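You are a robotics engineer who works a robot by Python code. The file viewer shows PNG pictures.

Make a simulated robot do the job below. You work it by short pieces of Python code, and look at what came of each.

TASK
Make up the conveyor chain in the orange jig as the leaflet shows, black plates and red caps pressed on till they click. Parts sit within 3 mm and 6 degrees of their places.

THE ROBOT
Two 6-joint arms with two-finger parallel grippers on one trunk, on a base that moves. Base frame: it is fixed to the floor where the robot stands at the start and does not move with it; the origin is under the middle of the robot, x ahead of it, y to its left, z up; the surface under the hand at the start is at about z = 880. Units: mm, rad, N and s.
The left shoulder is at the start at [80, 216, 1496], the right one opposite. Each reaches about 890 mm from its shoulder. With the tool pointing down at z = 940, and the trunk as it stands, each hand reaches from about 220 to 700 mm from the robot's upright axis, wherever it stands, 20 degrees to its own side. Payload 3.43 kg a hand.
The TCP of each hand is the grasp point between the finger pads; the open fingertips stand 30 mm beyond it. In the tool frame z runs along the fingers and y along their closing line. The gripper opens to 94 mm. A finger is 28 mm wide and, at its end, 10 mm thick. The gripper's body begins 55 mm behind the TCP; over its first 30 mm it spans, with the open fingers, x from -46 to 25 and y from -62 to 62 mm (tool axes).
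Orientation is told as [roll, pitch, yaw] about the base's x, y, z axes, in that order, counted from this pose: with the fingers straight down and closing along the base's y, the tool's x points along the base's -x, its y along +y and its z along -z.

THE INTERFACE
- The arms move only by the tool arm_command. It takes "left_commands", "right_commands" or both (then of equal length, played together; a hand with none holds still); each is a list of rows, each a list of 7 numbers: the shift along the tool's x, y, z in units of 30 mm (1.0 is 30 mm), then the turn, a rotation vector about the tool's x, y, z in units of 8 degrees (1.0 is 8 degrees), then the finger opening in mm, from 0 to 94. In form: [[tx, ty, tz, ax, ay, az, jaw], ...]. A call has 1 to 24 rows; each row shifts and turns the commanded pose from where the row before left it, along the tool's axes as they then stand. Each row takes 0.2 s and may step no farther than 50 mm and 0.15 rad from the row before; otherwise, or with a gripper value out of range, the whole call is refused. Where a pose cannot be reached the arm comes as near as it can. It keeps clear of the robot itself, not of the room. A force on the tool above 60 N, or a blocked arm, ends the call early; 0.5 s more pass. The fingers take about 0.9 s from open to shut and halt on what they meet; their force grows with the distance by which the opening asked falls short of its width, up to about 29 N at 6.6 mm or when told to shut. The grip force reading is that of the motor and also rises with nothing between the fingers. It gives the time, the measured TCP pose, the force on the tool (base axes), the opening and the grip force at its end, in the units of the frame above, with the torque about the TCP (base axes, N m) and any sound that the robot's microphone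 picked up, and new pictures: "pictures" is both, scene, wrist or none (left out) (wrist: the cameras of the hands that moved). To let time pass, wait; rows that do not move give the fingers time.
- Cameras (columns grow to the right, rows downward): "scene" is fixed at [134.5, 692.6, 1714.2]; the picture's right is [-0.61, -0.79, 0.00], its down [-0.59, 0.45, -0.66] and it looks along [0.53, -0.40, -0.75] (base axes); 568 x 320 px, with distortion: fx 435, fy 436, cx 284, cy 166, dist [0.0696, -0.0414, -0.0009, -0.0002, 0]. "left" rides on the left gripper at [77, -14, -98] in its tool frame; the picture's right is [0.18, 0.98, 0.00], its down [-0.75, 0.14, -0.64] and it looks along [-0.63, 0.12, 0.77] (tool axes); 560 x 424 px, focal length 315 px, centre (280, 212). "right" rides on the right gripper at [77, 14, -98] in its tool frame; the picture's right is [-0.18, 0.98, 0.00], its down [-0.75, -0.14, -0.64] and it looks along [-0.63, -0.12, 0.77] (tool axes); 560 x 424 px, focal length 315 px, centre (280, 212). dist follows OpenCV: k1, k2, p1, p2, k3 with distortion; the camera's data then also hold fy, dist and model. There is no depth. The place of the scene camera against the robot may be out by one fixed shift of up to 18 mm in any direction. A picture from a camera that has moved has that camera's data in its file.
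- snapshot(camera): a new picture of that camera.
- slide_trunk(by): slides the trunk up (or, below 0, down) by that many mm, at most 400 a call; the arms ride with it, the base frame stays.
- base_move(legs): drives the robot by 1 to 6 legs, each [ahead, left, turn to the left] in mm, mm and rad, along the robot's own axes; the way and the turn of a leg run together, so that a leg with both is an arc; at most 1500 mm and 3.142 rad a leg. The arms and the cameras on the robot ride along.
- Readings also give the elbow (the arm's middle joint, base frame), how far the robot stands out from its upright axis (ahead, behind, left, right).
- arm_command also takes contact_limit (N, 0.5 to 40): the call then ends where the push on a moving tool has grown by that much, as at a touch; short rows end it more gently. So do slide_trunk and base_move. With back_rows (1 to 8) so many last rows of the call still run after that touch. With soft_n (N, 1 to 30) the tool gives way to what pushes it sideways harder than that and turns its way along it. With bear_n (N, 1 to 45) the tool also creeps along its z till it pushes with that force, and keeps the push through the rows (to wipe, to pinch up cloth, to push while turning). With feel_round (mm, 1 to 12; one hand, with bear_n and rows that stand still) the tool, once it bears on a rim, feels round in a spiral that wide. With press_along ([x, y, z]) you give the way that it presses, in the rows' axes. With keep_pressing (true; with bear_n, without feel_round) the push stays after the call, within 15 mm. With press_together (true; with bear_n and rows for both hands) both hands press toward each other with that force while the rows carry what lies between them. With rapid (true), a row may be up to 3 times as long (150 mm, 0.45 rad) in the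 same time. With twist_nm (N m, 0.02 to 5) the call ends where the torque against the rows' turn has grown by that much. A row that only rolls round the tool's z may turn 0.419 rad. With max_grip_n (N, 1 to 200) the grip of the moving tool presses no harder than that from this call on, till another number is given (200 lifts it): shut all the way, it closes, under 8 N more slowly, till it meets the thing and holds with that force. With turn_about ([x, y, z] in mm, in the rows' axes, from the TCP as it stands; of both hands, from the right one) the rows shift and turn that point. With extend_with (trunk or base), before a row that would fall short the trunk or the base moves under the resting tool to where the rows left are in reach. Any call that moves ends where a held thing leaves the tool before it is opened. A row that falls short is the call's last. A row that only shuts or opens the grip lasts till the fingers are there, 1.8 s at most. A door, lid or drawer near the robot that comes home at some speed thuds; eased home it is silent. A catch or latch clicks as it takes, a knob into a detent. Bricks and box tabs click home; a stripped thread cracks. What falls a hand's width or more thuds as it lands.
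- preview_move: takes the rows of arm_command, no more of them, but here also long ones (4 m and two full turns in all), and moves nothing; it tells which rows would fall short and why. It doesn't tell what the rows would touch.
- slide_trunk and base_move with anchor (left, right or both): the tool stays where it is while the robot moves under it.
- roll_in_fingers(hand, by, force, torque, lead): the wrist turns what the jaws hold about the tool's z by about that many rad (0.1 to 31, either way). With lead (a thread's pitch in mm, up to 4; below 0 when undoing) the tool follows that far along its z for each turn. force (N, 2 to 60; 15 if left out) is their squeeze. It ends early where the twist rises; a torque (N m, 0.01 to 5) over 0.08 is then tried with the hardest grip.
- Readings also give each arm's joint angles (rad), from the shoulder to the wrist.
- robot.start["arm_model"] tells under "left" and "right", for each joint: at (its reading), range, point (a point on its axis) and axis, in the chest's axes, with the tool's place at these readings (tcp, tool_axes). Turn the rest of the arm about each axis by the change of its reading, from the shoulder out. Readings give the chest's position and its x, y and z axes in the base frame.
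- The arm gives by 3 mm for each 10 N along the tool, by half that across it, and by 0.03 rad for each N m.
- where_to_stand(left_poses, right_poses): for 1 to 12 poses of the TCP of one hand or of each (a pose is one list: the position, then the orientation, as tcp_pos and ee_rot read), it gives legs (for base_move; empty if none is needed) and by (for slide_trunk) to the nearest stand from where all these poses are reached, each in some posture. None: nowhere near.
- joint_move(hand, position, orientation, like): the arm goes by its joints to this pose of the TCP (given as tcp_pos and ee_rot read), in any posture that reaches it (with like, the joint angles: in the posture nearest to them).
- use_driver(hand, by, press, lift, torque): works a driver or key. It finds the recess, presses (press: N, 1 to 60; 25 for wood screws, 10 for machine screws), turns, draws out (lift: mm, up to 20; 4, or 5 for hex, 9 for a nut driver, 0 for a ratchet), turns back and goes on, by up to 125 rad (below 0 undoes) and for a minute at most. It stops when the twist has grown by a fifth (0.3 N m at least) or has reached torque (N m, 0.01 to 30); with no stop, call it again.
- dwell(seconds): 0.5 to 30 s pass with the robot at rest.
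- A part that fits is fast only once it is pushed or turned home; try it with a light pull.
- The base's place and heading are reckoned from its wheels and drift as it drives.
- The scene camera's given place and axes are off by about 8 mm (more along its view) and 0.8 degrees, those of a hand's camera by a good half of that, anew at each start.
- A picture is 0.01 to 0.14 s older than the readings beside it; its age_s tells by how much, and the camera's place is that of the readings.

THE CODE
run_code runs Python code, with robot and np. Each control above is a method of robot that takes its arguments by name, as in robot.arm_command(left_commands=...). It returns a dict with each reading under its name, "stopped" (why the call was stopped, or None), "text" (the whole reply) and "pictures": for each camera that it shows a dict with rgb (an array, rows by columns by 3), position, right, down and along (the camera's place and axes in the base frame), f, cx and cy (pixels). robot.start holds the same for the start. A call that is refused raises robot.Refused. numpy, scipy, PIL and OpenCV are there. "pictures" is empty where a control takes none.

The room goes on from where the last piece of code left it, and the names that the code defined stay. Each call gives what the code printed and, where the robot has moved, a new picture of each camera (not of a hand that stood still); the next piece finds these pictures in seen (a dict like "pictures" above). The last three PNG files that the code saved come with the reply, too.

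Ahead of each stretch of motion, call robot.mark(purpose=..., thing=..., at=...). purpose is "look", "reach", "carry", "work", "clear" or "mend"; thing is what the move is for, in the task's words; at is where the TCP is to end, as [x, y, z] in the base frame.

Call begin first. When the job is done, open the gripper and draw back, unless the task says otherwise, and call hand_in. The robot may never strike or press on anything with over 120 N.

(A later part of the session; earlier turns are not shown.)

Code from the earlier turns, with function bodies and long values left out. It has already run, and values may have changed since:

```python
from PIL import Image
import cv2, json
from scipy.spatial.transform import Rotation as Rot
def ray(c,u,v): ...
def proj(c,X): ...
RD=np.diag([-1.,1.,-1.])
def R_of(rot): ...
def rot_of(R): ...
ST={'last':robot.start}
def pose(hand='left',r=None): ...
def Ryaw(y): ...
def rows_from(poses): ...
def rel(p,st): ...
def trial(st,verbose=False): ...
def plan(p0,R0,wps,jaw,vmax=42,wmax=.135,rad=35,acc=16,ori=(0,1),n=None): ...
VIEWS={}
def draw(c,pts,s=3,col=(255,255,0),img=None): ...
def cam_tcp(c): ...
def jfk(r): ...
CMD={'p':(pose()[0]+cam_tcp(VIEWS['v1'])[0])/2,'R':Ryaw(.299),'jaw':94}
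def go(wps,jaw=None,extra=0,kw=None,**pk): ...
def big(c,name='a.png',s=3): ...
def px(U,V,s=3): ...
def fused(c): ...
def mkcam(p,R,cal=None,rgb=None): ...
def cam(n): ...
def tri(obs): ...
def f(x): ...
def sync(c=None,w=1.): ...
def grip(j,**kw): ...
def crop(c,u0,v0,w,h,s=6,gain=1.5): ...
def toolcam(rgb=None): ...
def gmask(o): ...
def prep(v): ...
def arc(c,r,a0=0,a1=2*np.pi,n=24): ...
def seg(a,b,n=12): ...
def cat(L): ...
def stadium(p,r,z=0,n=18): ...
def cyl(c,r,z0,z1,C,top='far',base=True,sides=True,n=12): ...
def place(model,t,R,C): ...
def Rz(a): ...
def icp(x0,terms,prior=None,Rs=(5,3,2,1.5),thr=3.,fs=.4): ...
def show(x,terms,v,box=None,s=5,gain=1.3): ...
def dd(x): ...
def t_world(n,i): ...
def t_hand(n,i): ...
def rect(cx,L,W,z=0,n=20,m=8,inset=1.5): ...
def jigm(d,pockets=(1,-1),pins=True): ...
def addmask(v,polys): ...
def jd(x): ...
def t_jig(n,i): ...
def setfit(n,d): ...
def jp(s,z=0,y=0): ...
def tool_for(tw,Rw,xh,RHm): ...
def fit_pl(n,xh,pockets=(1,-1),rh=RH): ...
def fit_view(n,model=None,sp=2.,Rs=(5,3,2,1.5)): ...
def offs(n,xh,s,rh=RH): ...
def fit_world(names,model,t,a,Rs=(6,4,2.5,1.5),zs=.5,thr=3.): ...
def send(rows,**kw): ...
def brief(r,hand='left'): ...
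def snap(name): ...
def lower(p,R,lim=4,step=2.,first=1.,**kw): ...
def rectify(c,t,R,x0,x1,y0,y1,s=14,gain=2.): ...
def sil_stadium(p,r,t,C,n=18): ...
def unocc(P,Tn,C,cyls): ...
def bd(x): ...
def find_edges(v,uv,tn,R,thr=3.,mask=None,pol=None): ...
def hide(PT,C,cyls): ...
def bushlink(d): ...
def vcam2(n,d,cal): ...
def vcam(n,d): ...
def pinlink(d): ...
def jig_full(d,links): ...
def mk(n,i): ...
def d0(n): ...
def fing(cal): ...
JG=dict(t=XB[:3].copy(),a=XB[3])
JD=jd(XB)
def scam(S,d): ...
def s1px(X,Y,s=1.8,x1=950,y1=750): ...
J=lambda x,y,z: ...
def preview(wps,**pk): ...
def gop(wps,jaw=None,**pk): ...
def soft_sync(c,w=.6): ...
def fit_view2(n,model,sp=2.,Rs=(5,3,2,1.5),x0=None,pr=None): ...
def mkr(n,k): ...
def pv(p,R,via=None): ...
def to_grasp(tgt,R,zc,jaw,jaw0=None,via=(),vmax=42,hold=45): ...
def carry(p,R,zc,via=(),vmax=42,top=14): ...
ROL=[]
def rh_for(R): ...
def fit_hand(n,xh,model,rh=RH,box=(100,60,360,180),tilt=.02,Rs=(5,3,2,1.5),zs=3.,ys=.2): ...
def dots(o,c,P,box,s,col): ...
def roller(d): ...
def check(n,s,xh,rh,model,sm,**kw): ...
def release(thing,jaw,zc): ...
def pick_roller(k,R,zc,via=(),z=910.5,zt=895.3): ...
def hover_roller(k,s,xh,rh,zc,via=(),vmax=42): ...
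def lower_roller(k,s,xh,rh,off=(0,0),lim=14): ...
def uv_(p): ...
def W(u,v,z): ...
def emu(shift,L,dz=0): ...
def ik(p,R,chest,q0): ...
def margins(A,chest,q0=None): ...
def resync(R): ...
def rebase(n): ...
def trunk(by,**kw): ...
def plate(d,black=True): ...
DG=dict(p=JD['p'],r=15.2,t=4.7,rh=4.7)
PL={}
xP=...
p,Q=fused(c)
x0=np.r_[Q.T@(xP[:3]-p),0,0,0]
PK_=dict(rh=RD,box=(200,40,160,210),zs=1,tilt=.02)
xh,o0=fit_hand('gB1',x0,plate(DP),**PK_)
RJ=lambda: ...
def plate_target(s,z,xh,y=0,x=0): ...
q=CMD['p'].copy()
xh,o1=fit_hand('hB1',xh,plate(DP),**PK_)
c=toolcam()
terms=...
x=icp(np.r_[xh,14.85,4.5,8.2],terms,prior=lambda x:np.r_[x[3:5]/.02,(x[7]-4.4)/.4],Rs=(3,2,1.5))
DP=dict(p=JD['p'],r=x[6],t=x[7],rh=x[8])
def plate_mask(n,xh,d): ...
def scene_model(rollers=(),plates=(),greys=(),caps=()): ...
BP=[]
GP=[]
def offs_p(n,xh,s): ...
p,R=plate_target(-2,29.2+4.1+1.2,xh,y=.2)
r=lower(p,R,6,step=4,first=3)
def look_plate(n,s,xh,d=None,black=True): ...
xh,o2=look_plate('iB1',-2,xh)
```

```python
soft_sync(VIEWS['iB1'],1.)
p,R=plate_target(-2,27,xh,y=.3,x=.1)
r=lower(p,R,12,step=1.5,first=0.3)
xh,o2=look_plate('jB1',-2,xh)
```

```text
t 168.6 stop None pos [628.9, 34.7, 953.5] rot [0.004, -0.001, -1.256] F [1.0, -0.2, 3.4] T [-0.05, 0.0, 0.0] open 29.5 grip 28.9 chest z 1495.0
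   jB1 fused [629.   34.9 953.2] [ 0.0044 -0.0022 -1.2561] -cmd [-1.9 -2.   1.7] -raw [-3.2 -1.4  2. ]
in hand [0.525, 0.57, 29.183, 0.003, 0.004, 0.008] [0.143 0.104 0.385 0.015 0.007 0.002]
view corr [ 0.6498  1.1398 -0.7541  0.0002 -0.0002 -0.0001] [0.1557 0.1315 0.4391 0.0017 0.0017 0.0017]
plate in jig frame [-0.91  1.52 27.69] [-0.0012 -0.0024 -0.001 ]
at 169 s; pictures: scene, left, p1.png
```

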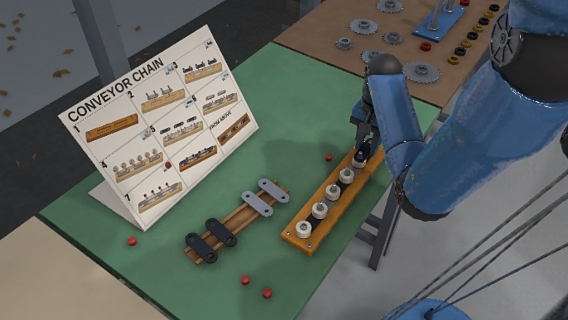

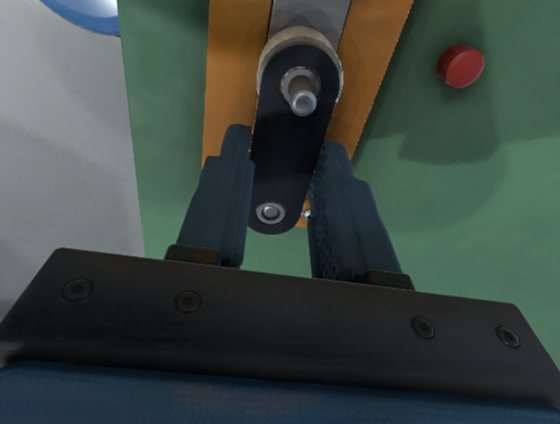

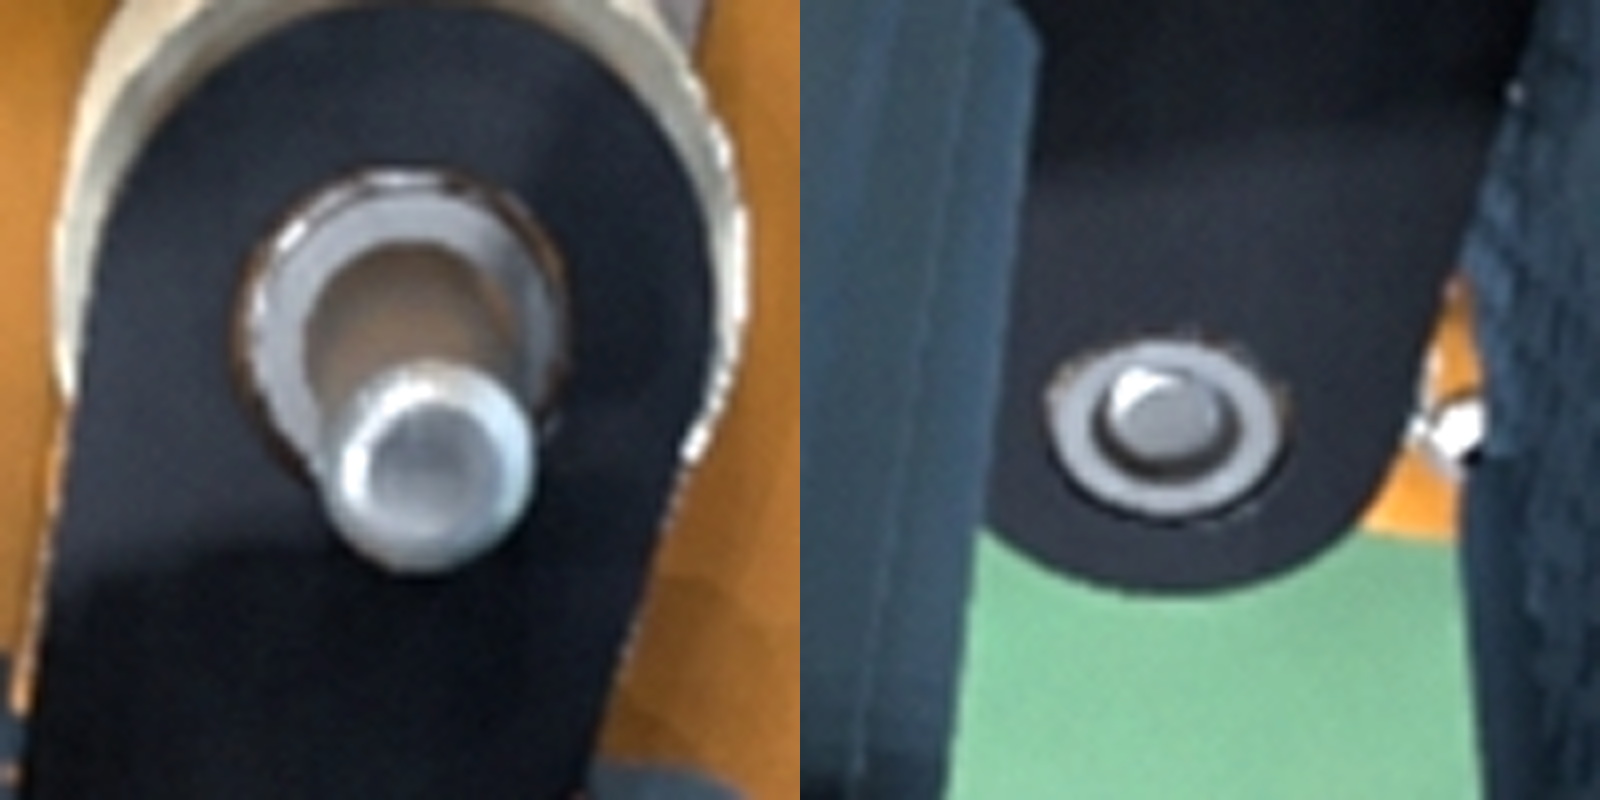

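```python
print(r['text'])
robot.mark(purpose='work',thing='first black plate',at=[629,35,952])
r=send([[0,0,0,0,0,0,0]]*7,bear_n=20);print(r['text']);CMD['p']=(pose()[0]+jfk(r)[0])/2
xh,o2=look_plate('kB1',-2,xh)
```

```text
time: 168.6
left_tcp_pos: [628.9, 34.7, 953.5]
left_ee_rot: [0.004, -0.001, -1.256]
left_wrist_force: [1.0, -0.2, 3.4]
left_torque: [-0.05, 0.0, 0.0]
left_opening: 29.5
left_gripper_force: 28.9
left_joint angles: [-0.579, 0.197, 0.0, 1.524, -0.002, -1.717, -0.679]
left_elbow: [362.6, 209.9, 1148.8]
right_tcp_pos: [390.9, -427.0, 998.2]
right_ee_rot: [0.0, 0.0, 0.003]
right_wrist_force: [0.8, 0.0, -0.4]
right_torque: [-0.01, 0.01, -0.01]
right_opening: 94.0
right_gripper_force: 0.0
right_joint angles: [1.148, -0.161, 0.0, 2.075, 0.0, -1.915, -1.148]
right_elbow: [262.1, -142.6, 1128.9]
left joints allow a turn about the tool's z of: [2.269, -3.665]
trunk travel left (down, up): [-827.0, 13.0]
robot x, y, heading: [188.8, 55.3, 0.004]
stands out: [491.0, 377.0, 357.0, 542.0]
chest position: [191.0, 53.0, 1495.0]
chest axes: [[1.0, 0.0025, 0.0002], [-0.0025, 1.0, 0.0], [-0.0002, 0.0, 1.0]]
t 170.1 stop None pos [628.4, 34.4, 953.1] rot [0.007, -0.002, -1.257] F [-0.9, 1.9, 19.4] T [0.06, 0.06, -0.03] open 29.5 grip 28.9 chest z 1495.0
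   >> heard: snap
time: 170.1
left_tcp_pos: [628.4, 34.4, 953.1]
left_ee_rot: [0.007, -0.002, -1.257]
left_wrist_force: [-0.9, 1.9, 19.4]
left_mean force: [-0.35, 2.04, 16.64]
left_torque: [0.06, 0.06, -0.03]
left_opening: 29.5
left_gripper_force: 28.9
left_joint angles: [-0.579, 0.201, 0.0, 1.515, -0.003, -1.712, -0.679]
left_elbow: [362.8, 208.3, 1149.2]
right_tcp_pos: [391.2, -427.4, 998.1]
right_ee_rot: [0.0, -0.002, 0.005]
right_wrist_force: [-0.3, 0.4, 0.1]
right_mean force: [-0.01, -0.21, 0.05]
right_torque: [0.01, 0.01, -0.02]
right_opening: 94.0
right_gripper_force: 0.1
right_joint angles: [1.148, -0.161, 0.0, 2.075, 0.0, -1.913, -1.148]
right_elbow: [262.1, -142.6, 1128.9]
left joints allow a turn about the tool's z of: [2.269, -3.665]
trunk travel left (down, up): [-827.0, 13.0]
robot x, y, heading: [188.8, 55.3, 0.004]
stands out: [491.0, 377.0, 357.0, 542.0]
chest position: [189.0, 52.8, 1495.0]
chest axes: [[1.0, 0.0026, 0.0015], [-0.0026, 1.0, -0.0003], [-0.0015, 0.0003, 1.0]]
heard: snap
   kB1 fused [629.2  34.5 953. ] [ 0.0071 -0.0027 -1.2556] -cmd [ 0.4 -0.2  0.1] -raw [ 0.8  0.1 -0.1]
in hand [0.583, 0.545, 29.305, 0.001, -0.002, 0.008] [0.151 0.1   0.383 0.014 0.006 0.002]
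view corr [ 1.4109  0.5817  1.6445  0.0005 -0.0008 -0.0003] [0.1267 0.1194 0.3172 0.0017 0.0017 0.0016]
plate in jig frame [-2.01  0.77 29.77] [-0.0066  0.004  -0.0014]
at 170 s; pictures: scene, p1.png
```

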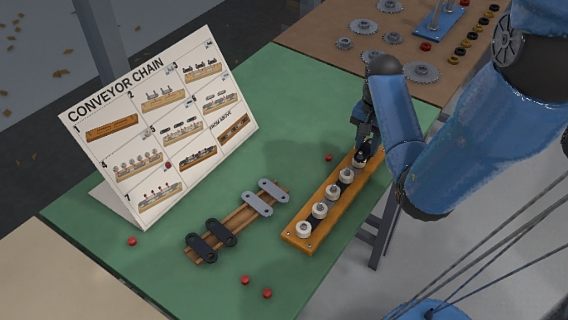

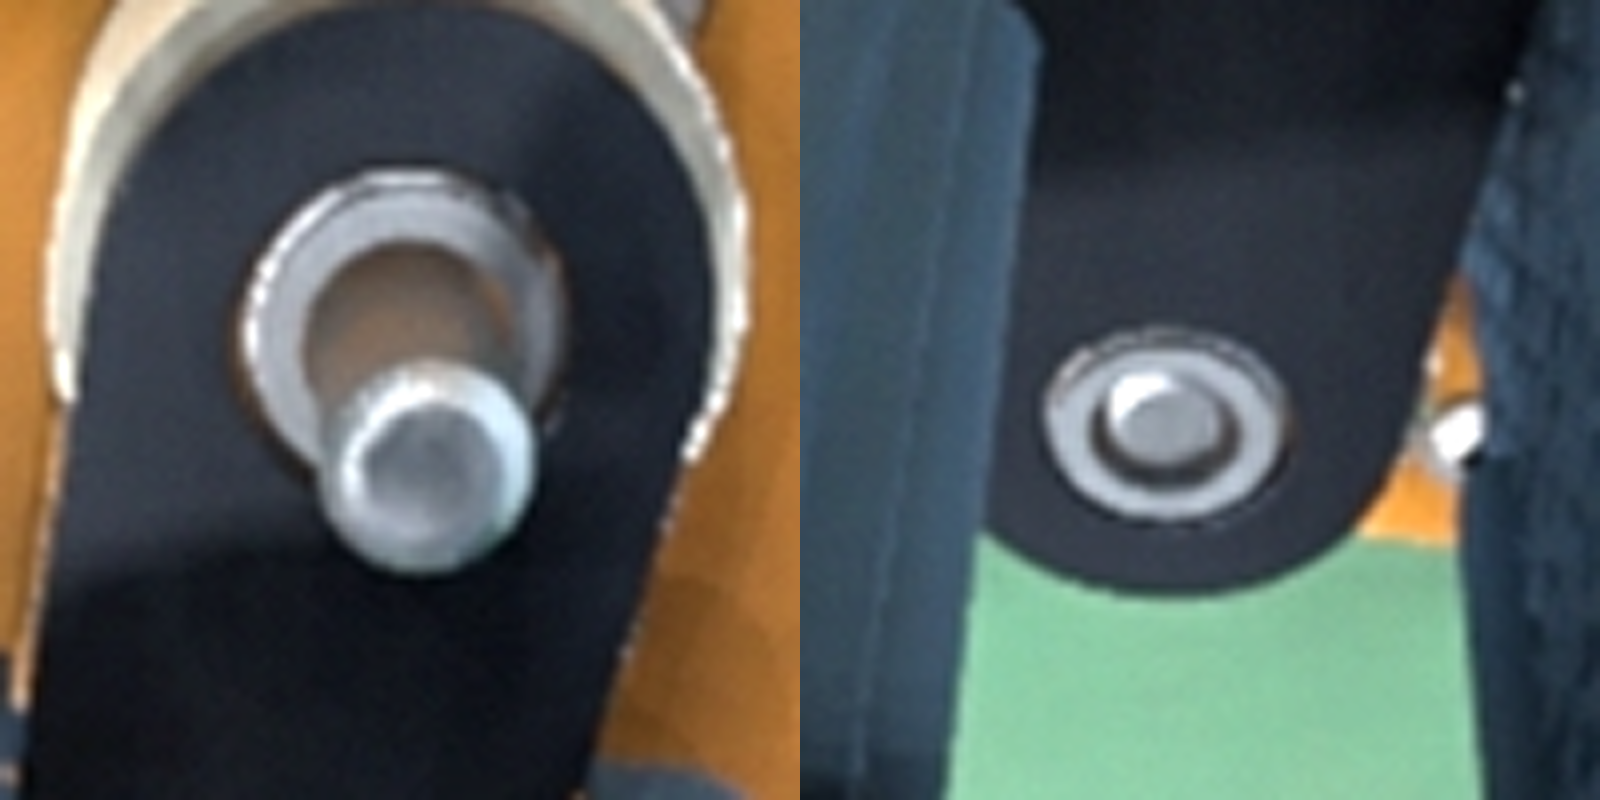

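```python
z0=CMD['p'][2]
r=send([[0,0,-3/30,0,0,0,0],[0,0,-2.5/30,0,0,0,0],[0,0,-1.5/30,0,0,0,0]]+[[0,0,0,0,0,0,0]]*2);CMD['p']=(pose()[0]+jfk(r)[0])/2;print('rise',CMD['p'][2]-z0,r.get('left_mean force'))
c=snap('lB1');Image.fromarray(np.hstack([crop(c,250,45,100,100,8,1.8),crop(c,225,160,100,100,8,1.8)])).save('p1.png')
```

```text
t 171.2 stop None pos [628.7, 34.5, 953.2] rot [0.005, -0.003, -1.256] F [-0.8, -3.1, 3.3] T [-0.03, -0.05, 0.0] open 29.5 grip 28.4 chest z 1495.2
rise 0.09786174090004351 [-0.48, -2.71, 2.91]
   lB1 fused [628.9  35.2 953. ] [ 0.0046 -0.0024 -1.2565] -cmd [ 0.1 -0.2  0.1] -raw [ 0.5  0.8 -7.1]
at 171 s; pictures: scene, p1.png
```

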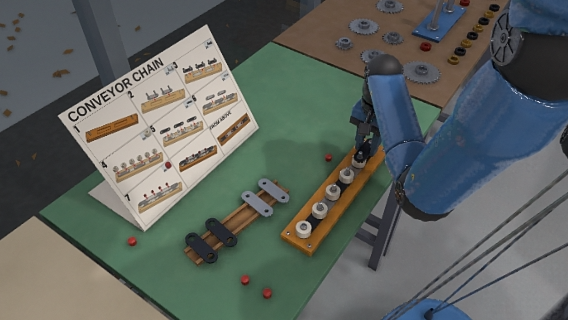

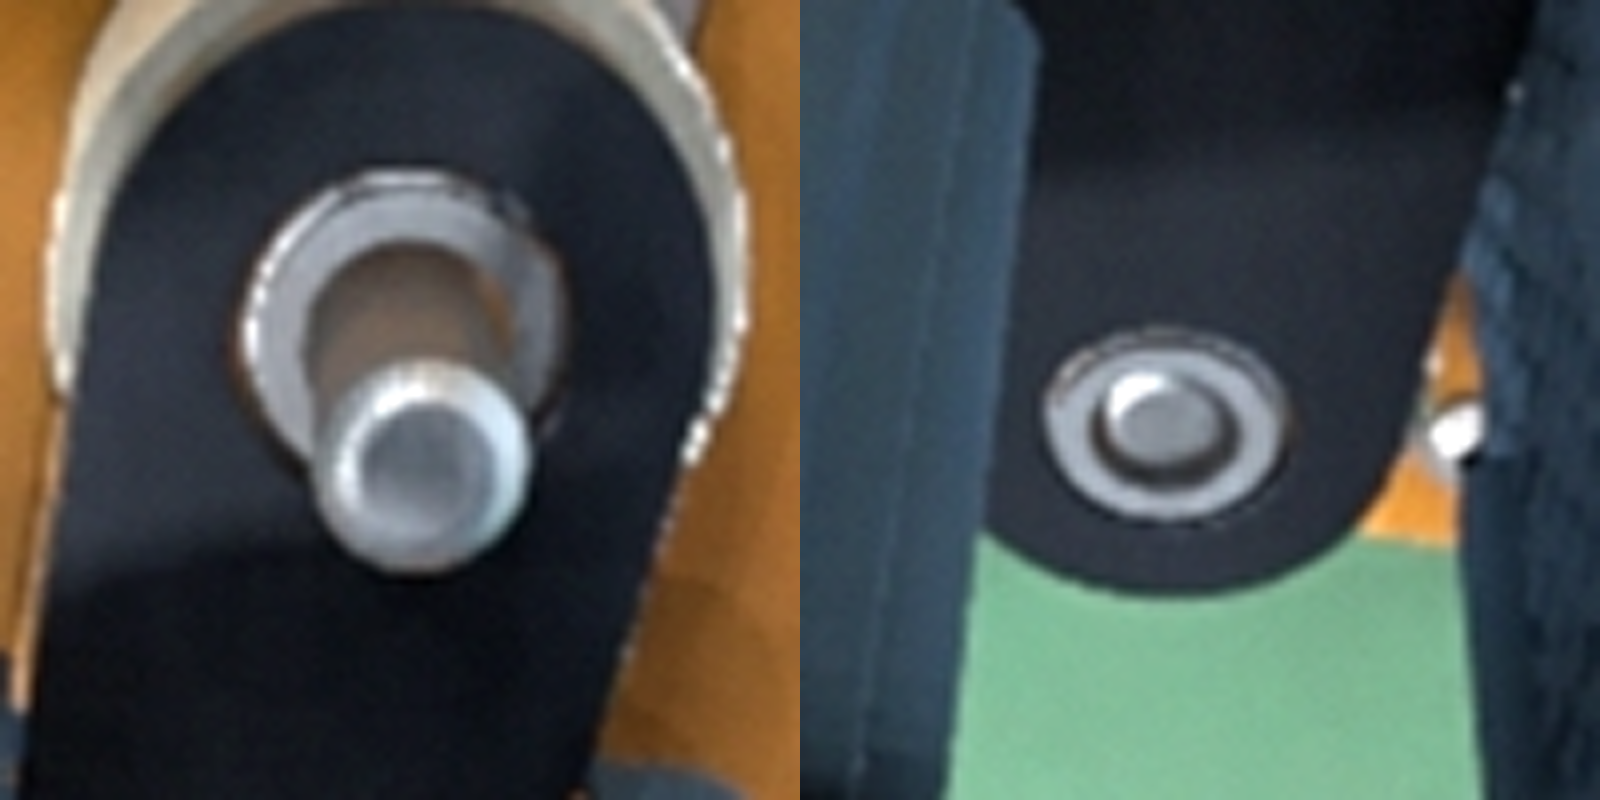

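```python
r=send([[0,0,-2/30,0,0,0,0],[0,0,-2.3/30,0,0,0,0]]+[[0,0,0,0,0,0,0]]*2);CMD['p']=(pose()[0]+jfk(r)[0])/2;print('rise',CMD['p'][2]-z0,r.get('left_mean force'))
c=snap('mB1');Image.fromarray(np.hstack([crop(c,250,45,100,100,8,1.8),crop(c,225,160,100,100,8,1.8)])).save('p1.png')
```

```text
t 172.1 stop None pos [629.5, 34.6, 955.4] rot [0.0, -0.001, -1.255] F [0.5, -4.3, -3.4] T [-0.13, -0.02, -0.05] open 29.5 grip 28.7 chest z 1495.5
rise 2.674457111206266 [0.7, -3.17, -3.69]
   mB1 fused [629.4  34.5 955.7] [ 0.0012 -0.0018 -1.2569] -cmd [-0.4 -0.1  0.2] -raw [ 1.1  0.1 -8.7]
at 172 s; pictures: scene, p1.png
```

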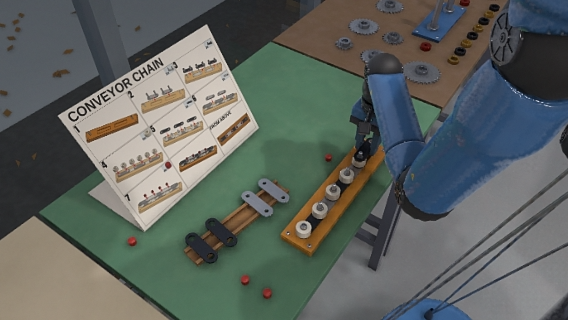

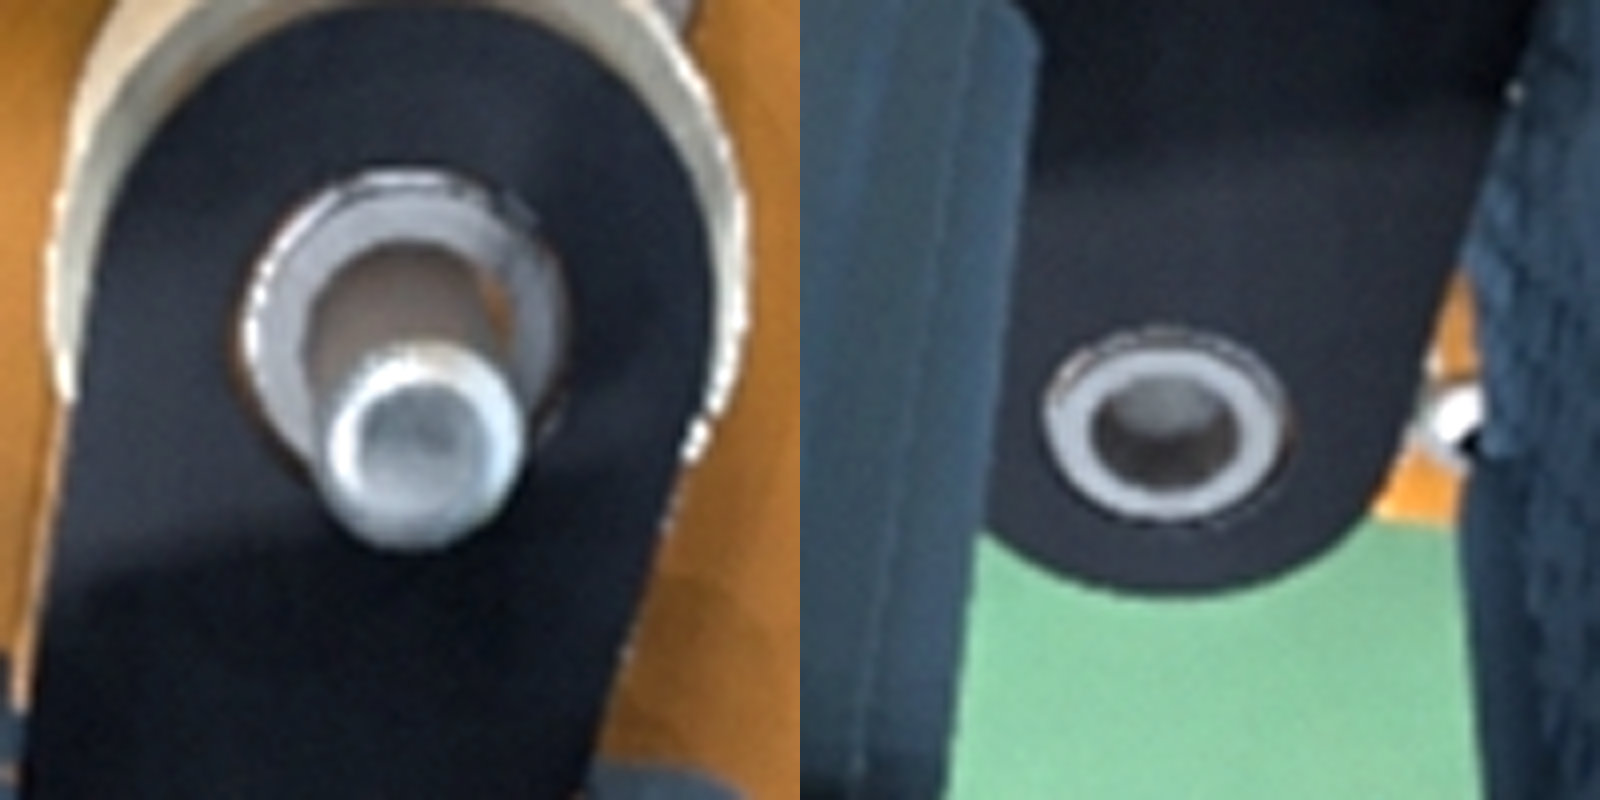

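```python
CMD['p']=CMD['p']+[0,0,.8];go([CMD['p']+[0,0,-4.2]],vmax=3,acc=3,extra=1)
release('first black plate',44,990);BP.append(-2);CMD['p']=(pose()[0]+jfk(ST['last'])[0])/2
def pick_plate(k,thing,d,black,via=(),zc=990,z=921.3,back=1.4):
    t=PL[k];a=t[3];tg=np.r_[t[:2]-back*np.array([np.cos(a),np.sin(a)]),z]
    robot.mark(purpose='reach',thing=thing,at=[float(x) for x in tg])
    to_grasp(tg,Ryaw(a),zc,44,via=via,hold=30)
    r=grip(0);assert 26<r['left_opening']<32
    c=snap('g'+k);p,Q=fused(c);soft_sync(c,.4)
    x0=np.r_[Q.T@(t[:3]-p),0,0,0];x0[1]=.3
    return fit_hand('g'+k,x0,plate(d,black),**PK_)
def hover_plate(k,thing,s,xh,d,black,via=(),gap=5,zc=992,zend=29):
    p,R=plate_target(s,44+4.1+gap,xh)
    robot.mark(purpose='carry',thing=thing,at=[float(p[0]),float(p[1]),float(p[2]-48.1-gap+zend)])
    q=CMD['p'].copy()
    gop([[q[0],q[1],zc-6],*via,p+[0,0,14],(p,R)],rad=25,ori=('d',25,15),vmax=42,acc=11)
    return look_plate('h'+k,s,xh,d,black)
xh,o0=pick_plate('B2','second black plate',DP,True)
xh,o2=hover_plate('B2','second black plate',0,xh,DP,True);Image.fromarray(o2).save('p2.png')
```

```text
t 173.0 stop None pos [629.7, 34.3, 952.2] rot [-0.002, -0.001, -1.26] F [0.2, -4.8, -0.3] T [-0.09, -0.05, -0.01] open 29.5 grip 28.7 chest z 1495.6
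t 173.8 stop None pos [629.2, 35.9, 951.5] rot [-0.002, 0.001, -1.26] F [-0.8, 0.2, -0.7] T [0.02, -0.03, 0.0] open 44.3 grip 0.1 chest z 1495.4
t 177.4 stop None pos [657.4, 449.8, 920.8] rot [0.003, 0.008, 0.151] F [0.4, -0.8, 0.1] T [0.03, -0.02, -0.01] open 44.3 grip 0.1 chest z 1495.5
t 178.1 stop None pos [657.1, 450.1, 921.3] rot [0.003, 0.008, 0.151] F [-0.1, 0.7, 1.5] T [-0.03, 0.02, 0.01] open 29.6 grip 29.2 chest z 1495.0
   gB2 fused [656.9 450.4 921.1] [0.0022 0.0059 0.151 ] -cmd [-0.6  0.3 -0.2] -raw [ 0.6  2.2 -9. ]
in hand [-1.001, 0.144, 26.997, -0.004, 0.0, 0.003] [0.145 0.098 0.369 0.014 0.006 0.003]
t 180.2 stop stopped in row 9 (left hand): the held thing left the tool; the commanded pose is now the measured one pos [635.6, 351.1, 986.8] rot [0.004, 0.007, -0.418] F [0.1, 0.1, 0.2] T [-0.02, 0.02, 0.01] open 0.0 grip 22.6 chest z 1495.3
   >> stopped in row 9 (left hand): the held thing left the tool; the commanded pose is now the measured one
   hB2 fused [635.1 350.7 987.8] [ 0.0029  0.0047 -0.4189] -cmd [-0.5 -0.4  1. ] -raw [-0.5 -0.4  1. ]
in hand [-1.45, 0.984, 27.039, 0.001, -0.0, -0.021] [0.436 0.635 0.891 0.02  0.019 0.028]
view corr [ 1.603   0.9644 -0.317   0.0003 -0.0006  0.0017] [0.1493 0.3652 0.4739 0.0017 0.0017 0.0008]
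plate in jig frame [ 169.61 -101.88   64.89] [-0.0008 -0.0047  0.8672]
at 180 s; pictures: scene, left, p1.png, p2.png
```

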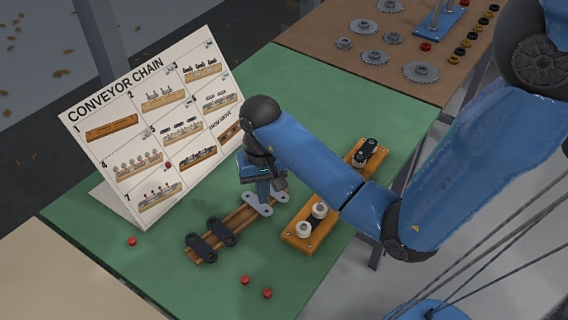

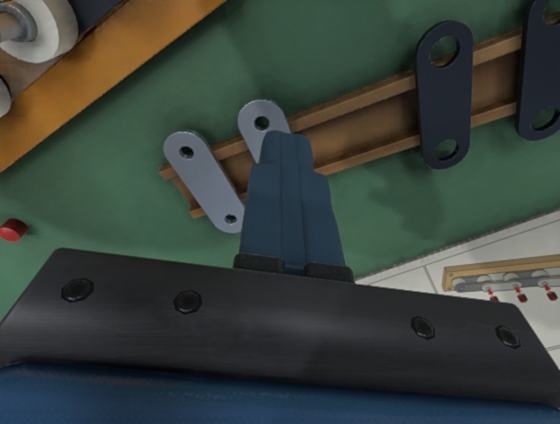

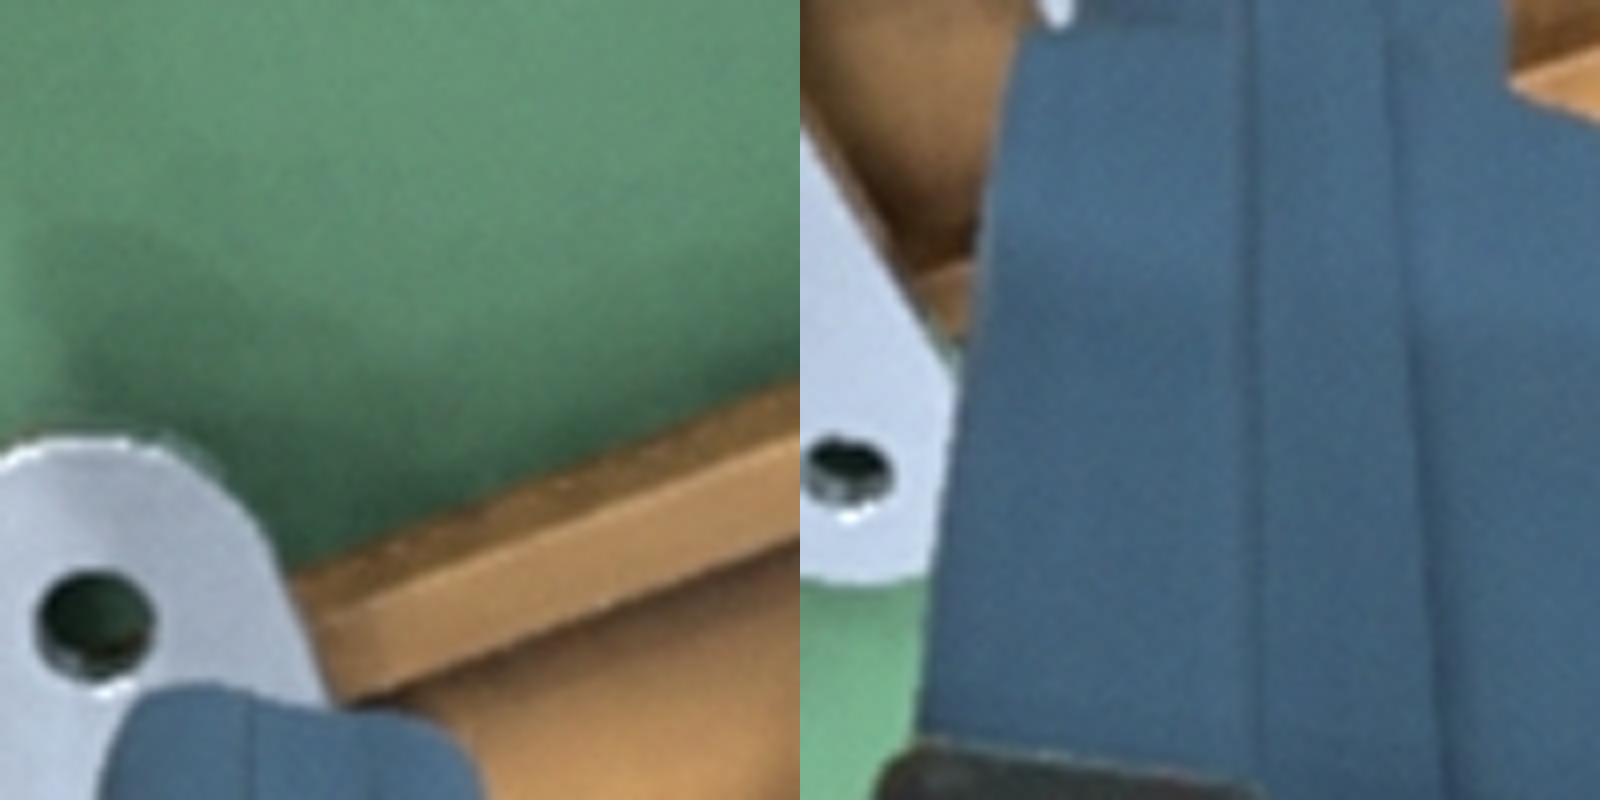

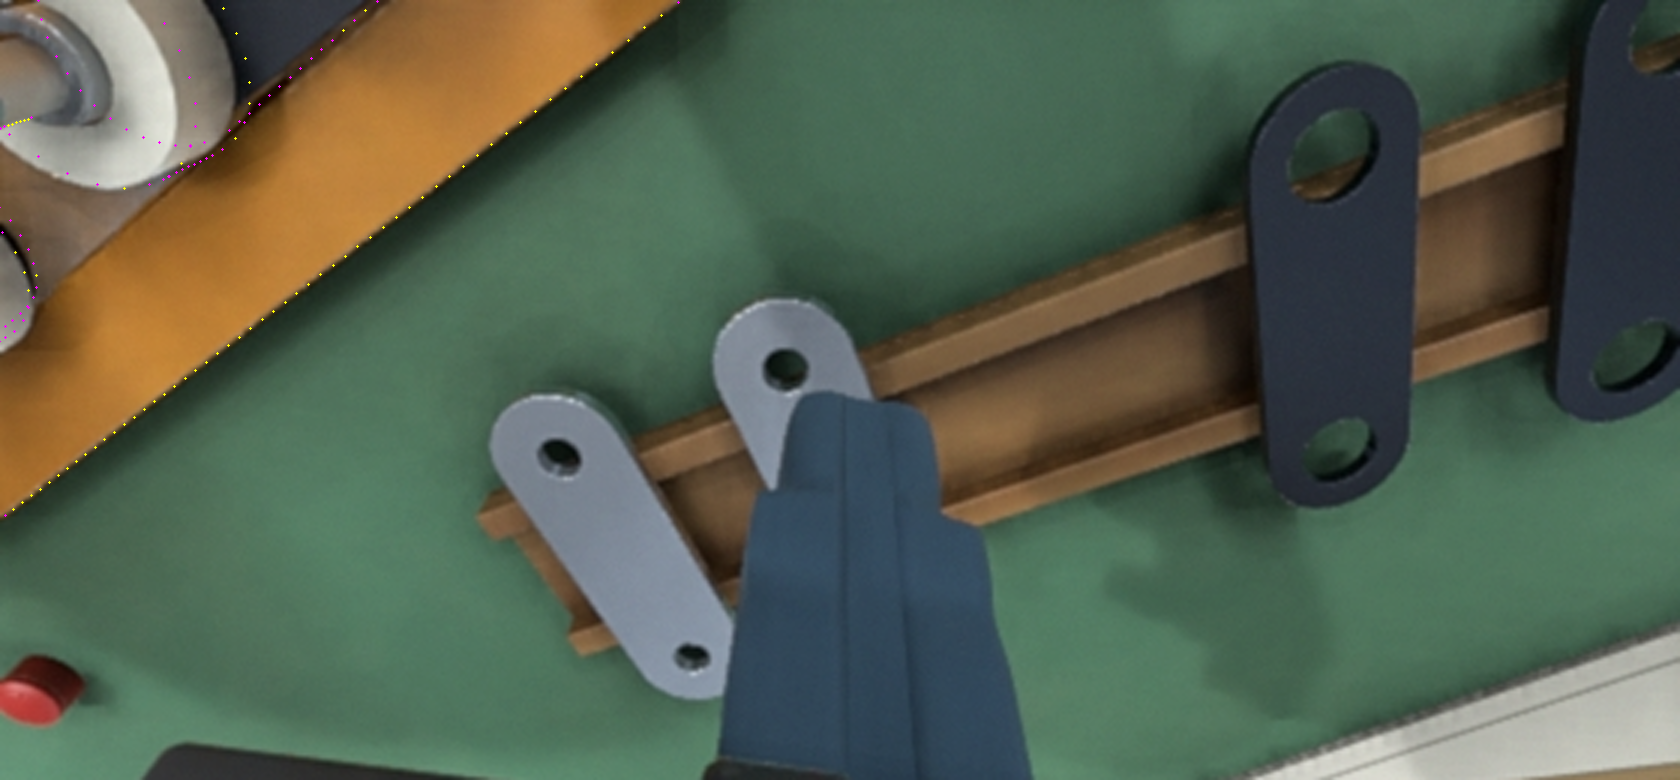

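```python
VIEWS['hB2'].pop('mask',None);VIEWS['hB2'].pop('fit',None)
x=fit_world(['hB2'],plate(DP),PL['B2'][:3],.15,Rs=(8,6,4,2.5,1.5),zs=.4);print(x-PL['B2']);xB2=x
for k in('G1','G2','B3'):
    y=fit_world(['hB2'],plate(DG,False) if k[0]=='G' else plate(DP),PL[k][:3],.15,Rs=(6,4,2.5,1.5),zs=.4);print(k,y-PL[k])
Image.fromarray(np.hstack([crop(VIEWS[n],205,95,150,130,6,1.9) for n in('gB1','gB2')])).save('p1.png')
Image.fromarray(np.hstack([crop(VIEWS['hB2'],230,115,130,130,8,1.6)])).save('p2.png')
```

```text
world [658.3   447.809 893.351   0.11 ] [0.133 0.142 0.281 0.002]
[-0.50010665 -2.49061035 -0.54939438 -0.04010228]
world [682.737 286.878 893.751   0.154] [0.194 0.17  0.329 0.003]
G1 [-0.76344375  0.17763474 -0.14861482  0.00401035]
world [674.571 340.76  893.878   0.134] [0.233 1.171 0.388 0.038]
G2 [-0.72877801 -0.38979455 -0.02223102 -0.01638863]
world [648.816 505.599 893.914   0.107] [0.254 0.279 0.359 0.004]
B3 [-1.68415099  0.59908412  0.01395695 -0.04321696]
at 180 s; pictures: p1.png, p2.png
```

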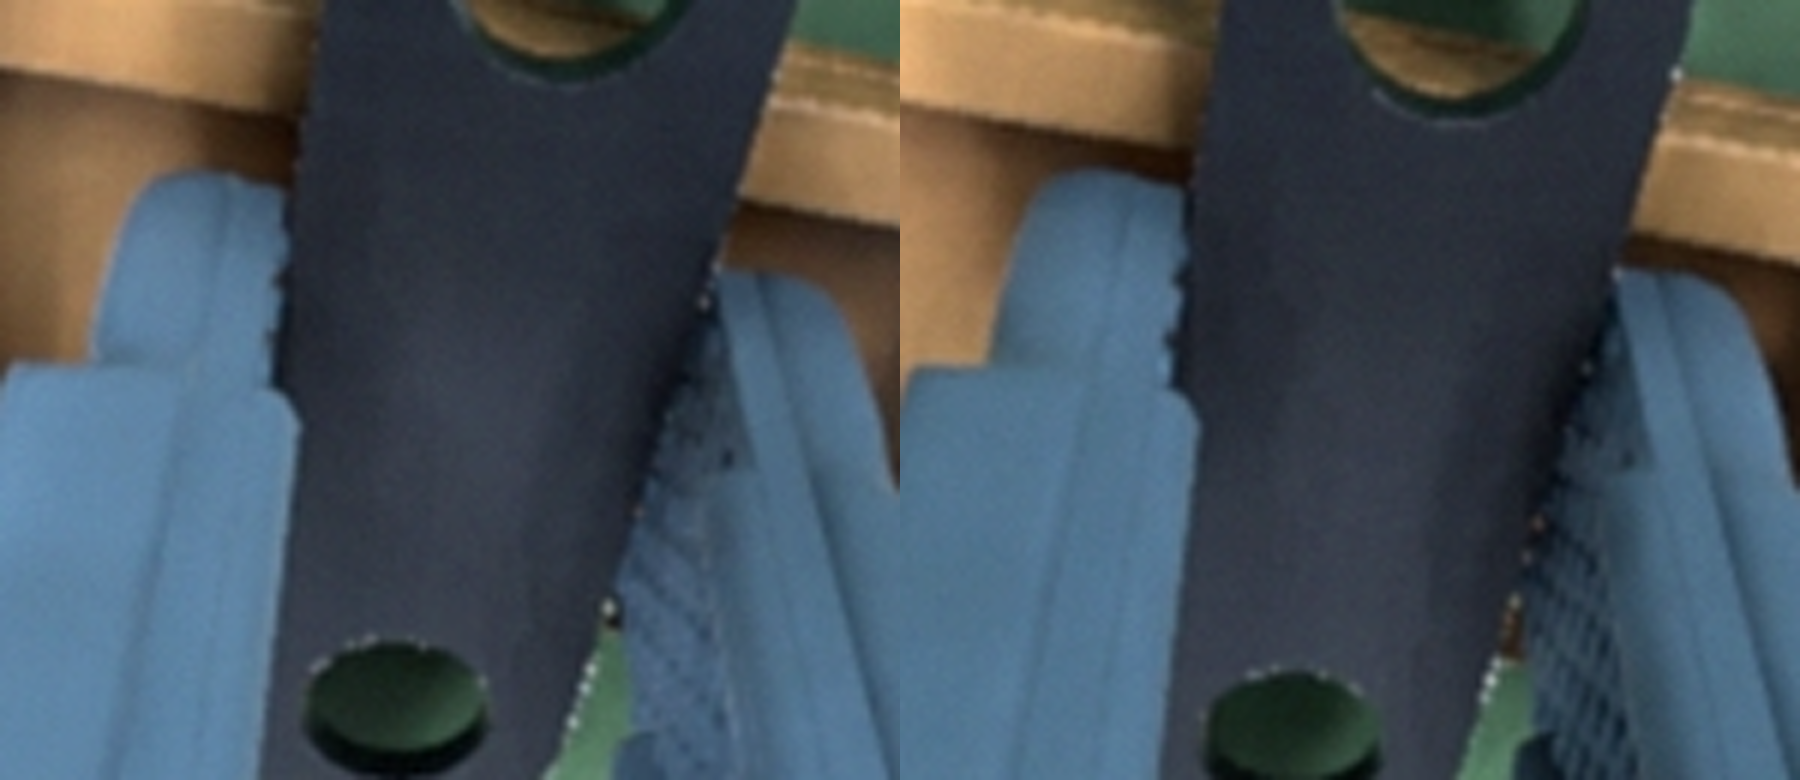

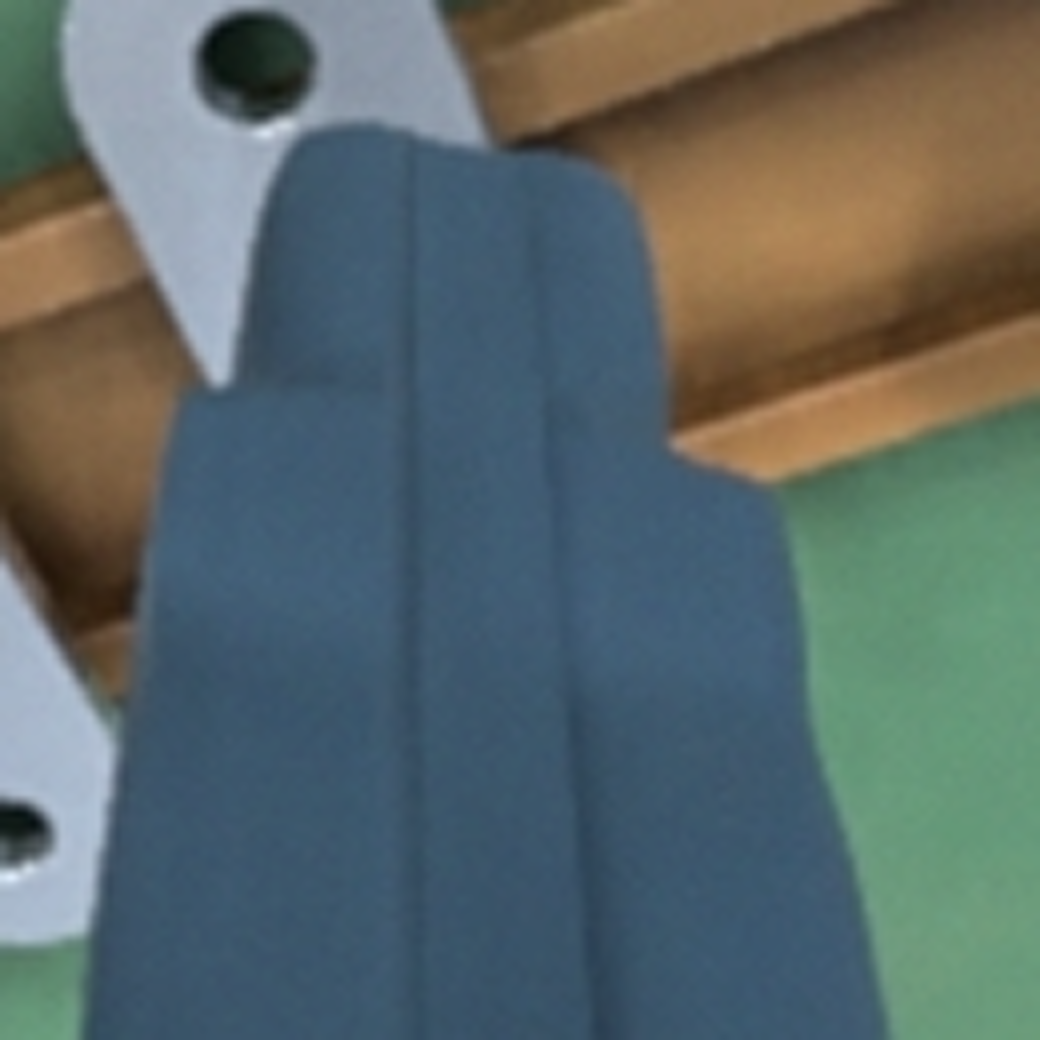

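```python
CMD['p']=fused(VIEWS['hB2'])[0];CMD['R']=fused(VIEWS['hB2'])[1]
t=xB2;robot.mark(purpose='mend',thing='second black plate',at=[float(t[0]),float(t[1]),918])
gop([[t[0]-5,t[1]-12,980],([t[0]-1.5,t[1]+.5,945],Ryaw(t[3]+.01))],jaw=44,rad=25,vmax=28,acc=10)
c=snap('p2')
for k in('G2','B2','B3'):
    t0=xB2 if k=='B2' else PL[k]
    x=fit_world(['p2'],plate(DG,False) if k[0]=='G' else plate(DP),np.r_[t0[:2],893.8],t0[3],Rs=(7,5,4,2.5,1.5),zs=.4);print('  ',k,(x-PL[k]).round(3))
    if k=='B2': Image.fromarray(show(x,fit_world.terms,c,(130,0,300,230),5)).save('p1.png')
    if k!='G2': PL[k+'n']=x
```

```text
t 182.0 stop None pos [655.4, 449.3, 944.6] rot [0.002, 0.0, 0.128] F [0.1, 0.0, -0.2] T [-0.02, 0.03, 0.03] open 43.6 grip 0.0 chest z 1495.9
   p2 fused [655.3 449.6 945.8] [ 0.0023 -0.0005  0.1279] -cmd [-1.5  1.3  0.8] -raw [-1.8  0.8  1.6]
world [674.422 341.175 893.668   0.15 ] [0.15  0.126 0.212 0.002]
   G2 [-0.878  0.025 -0.232  0.   ]
world [657.945 448.555 893.953   0.109] [0.105 0.064 0.205 0.002]
   B2 [-0.855 -1.745  0.053 -0.041]
world [649.154 505.296 894.089   0.15 ] [0.084 0.23  0.342 0.005]
   B3 [-1.346  0.296  0.189  0.   ]
at 182 s; pictures: scene, left, p1.png
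```

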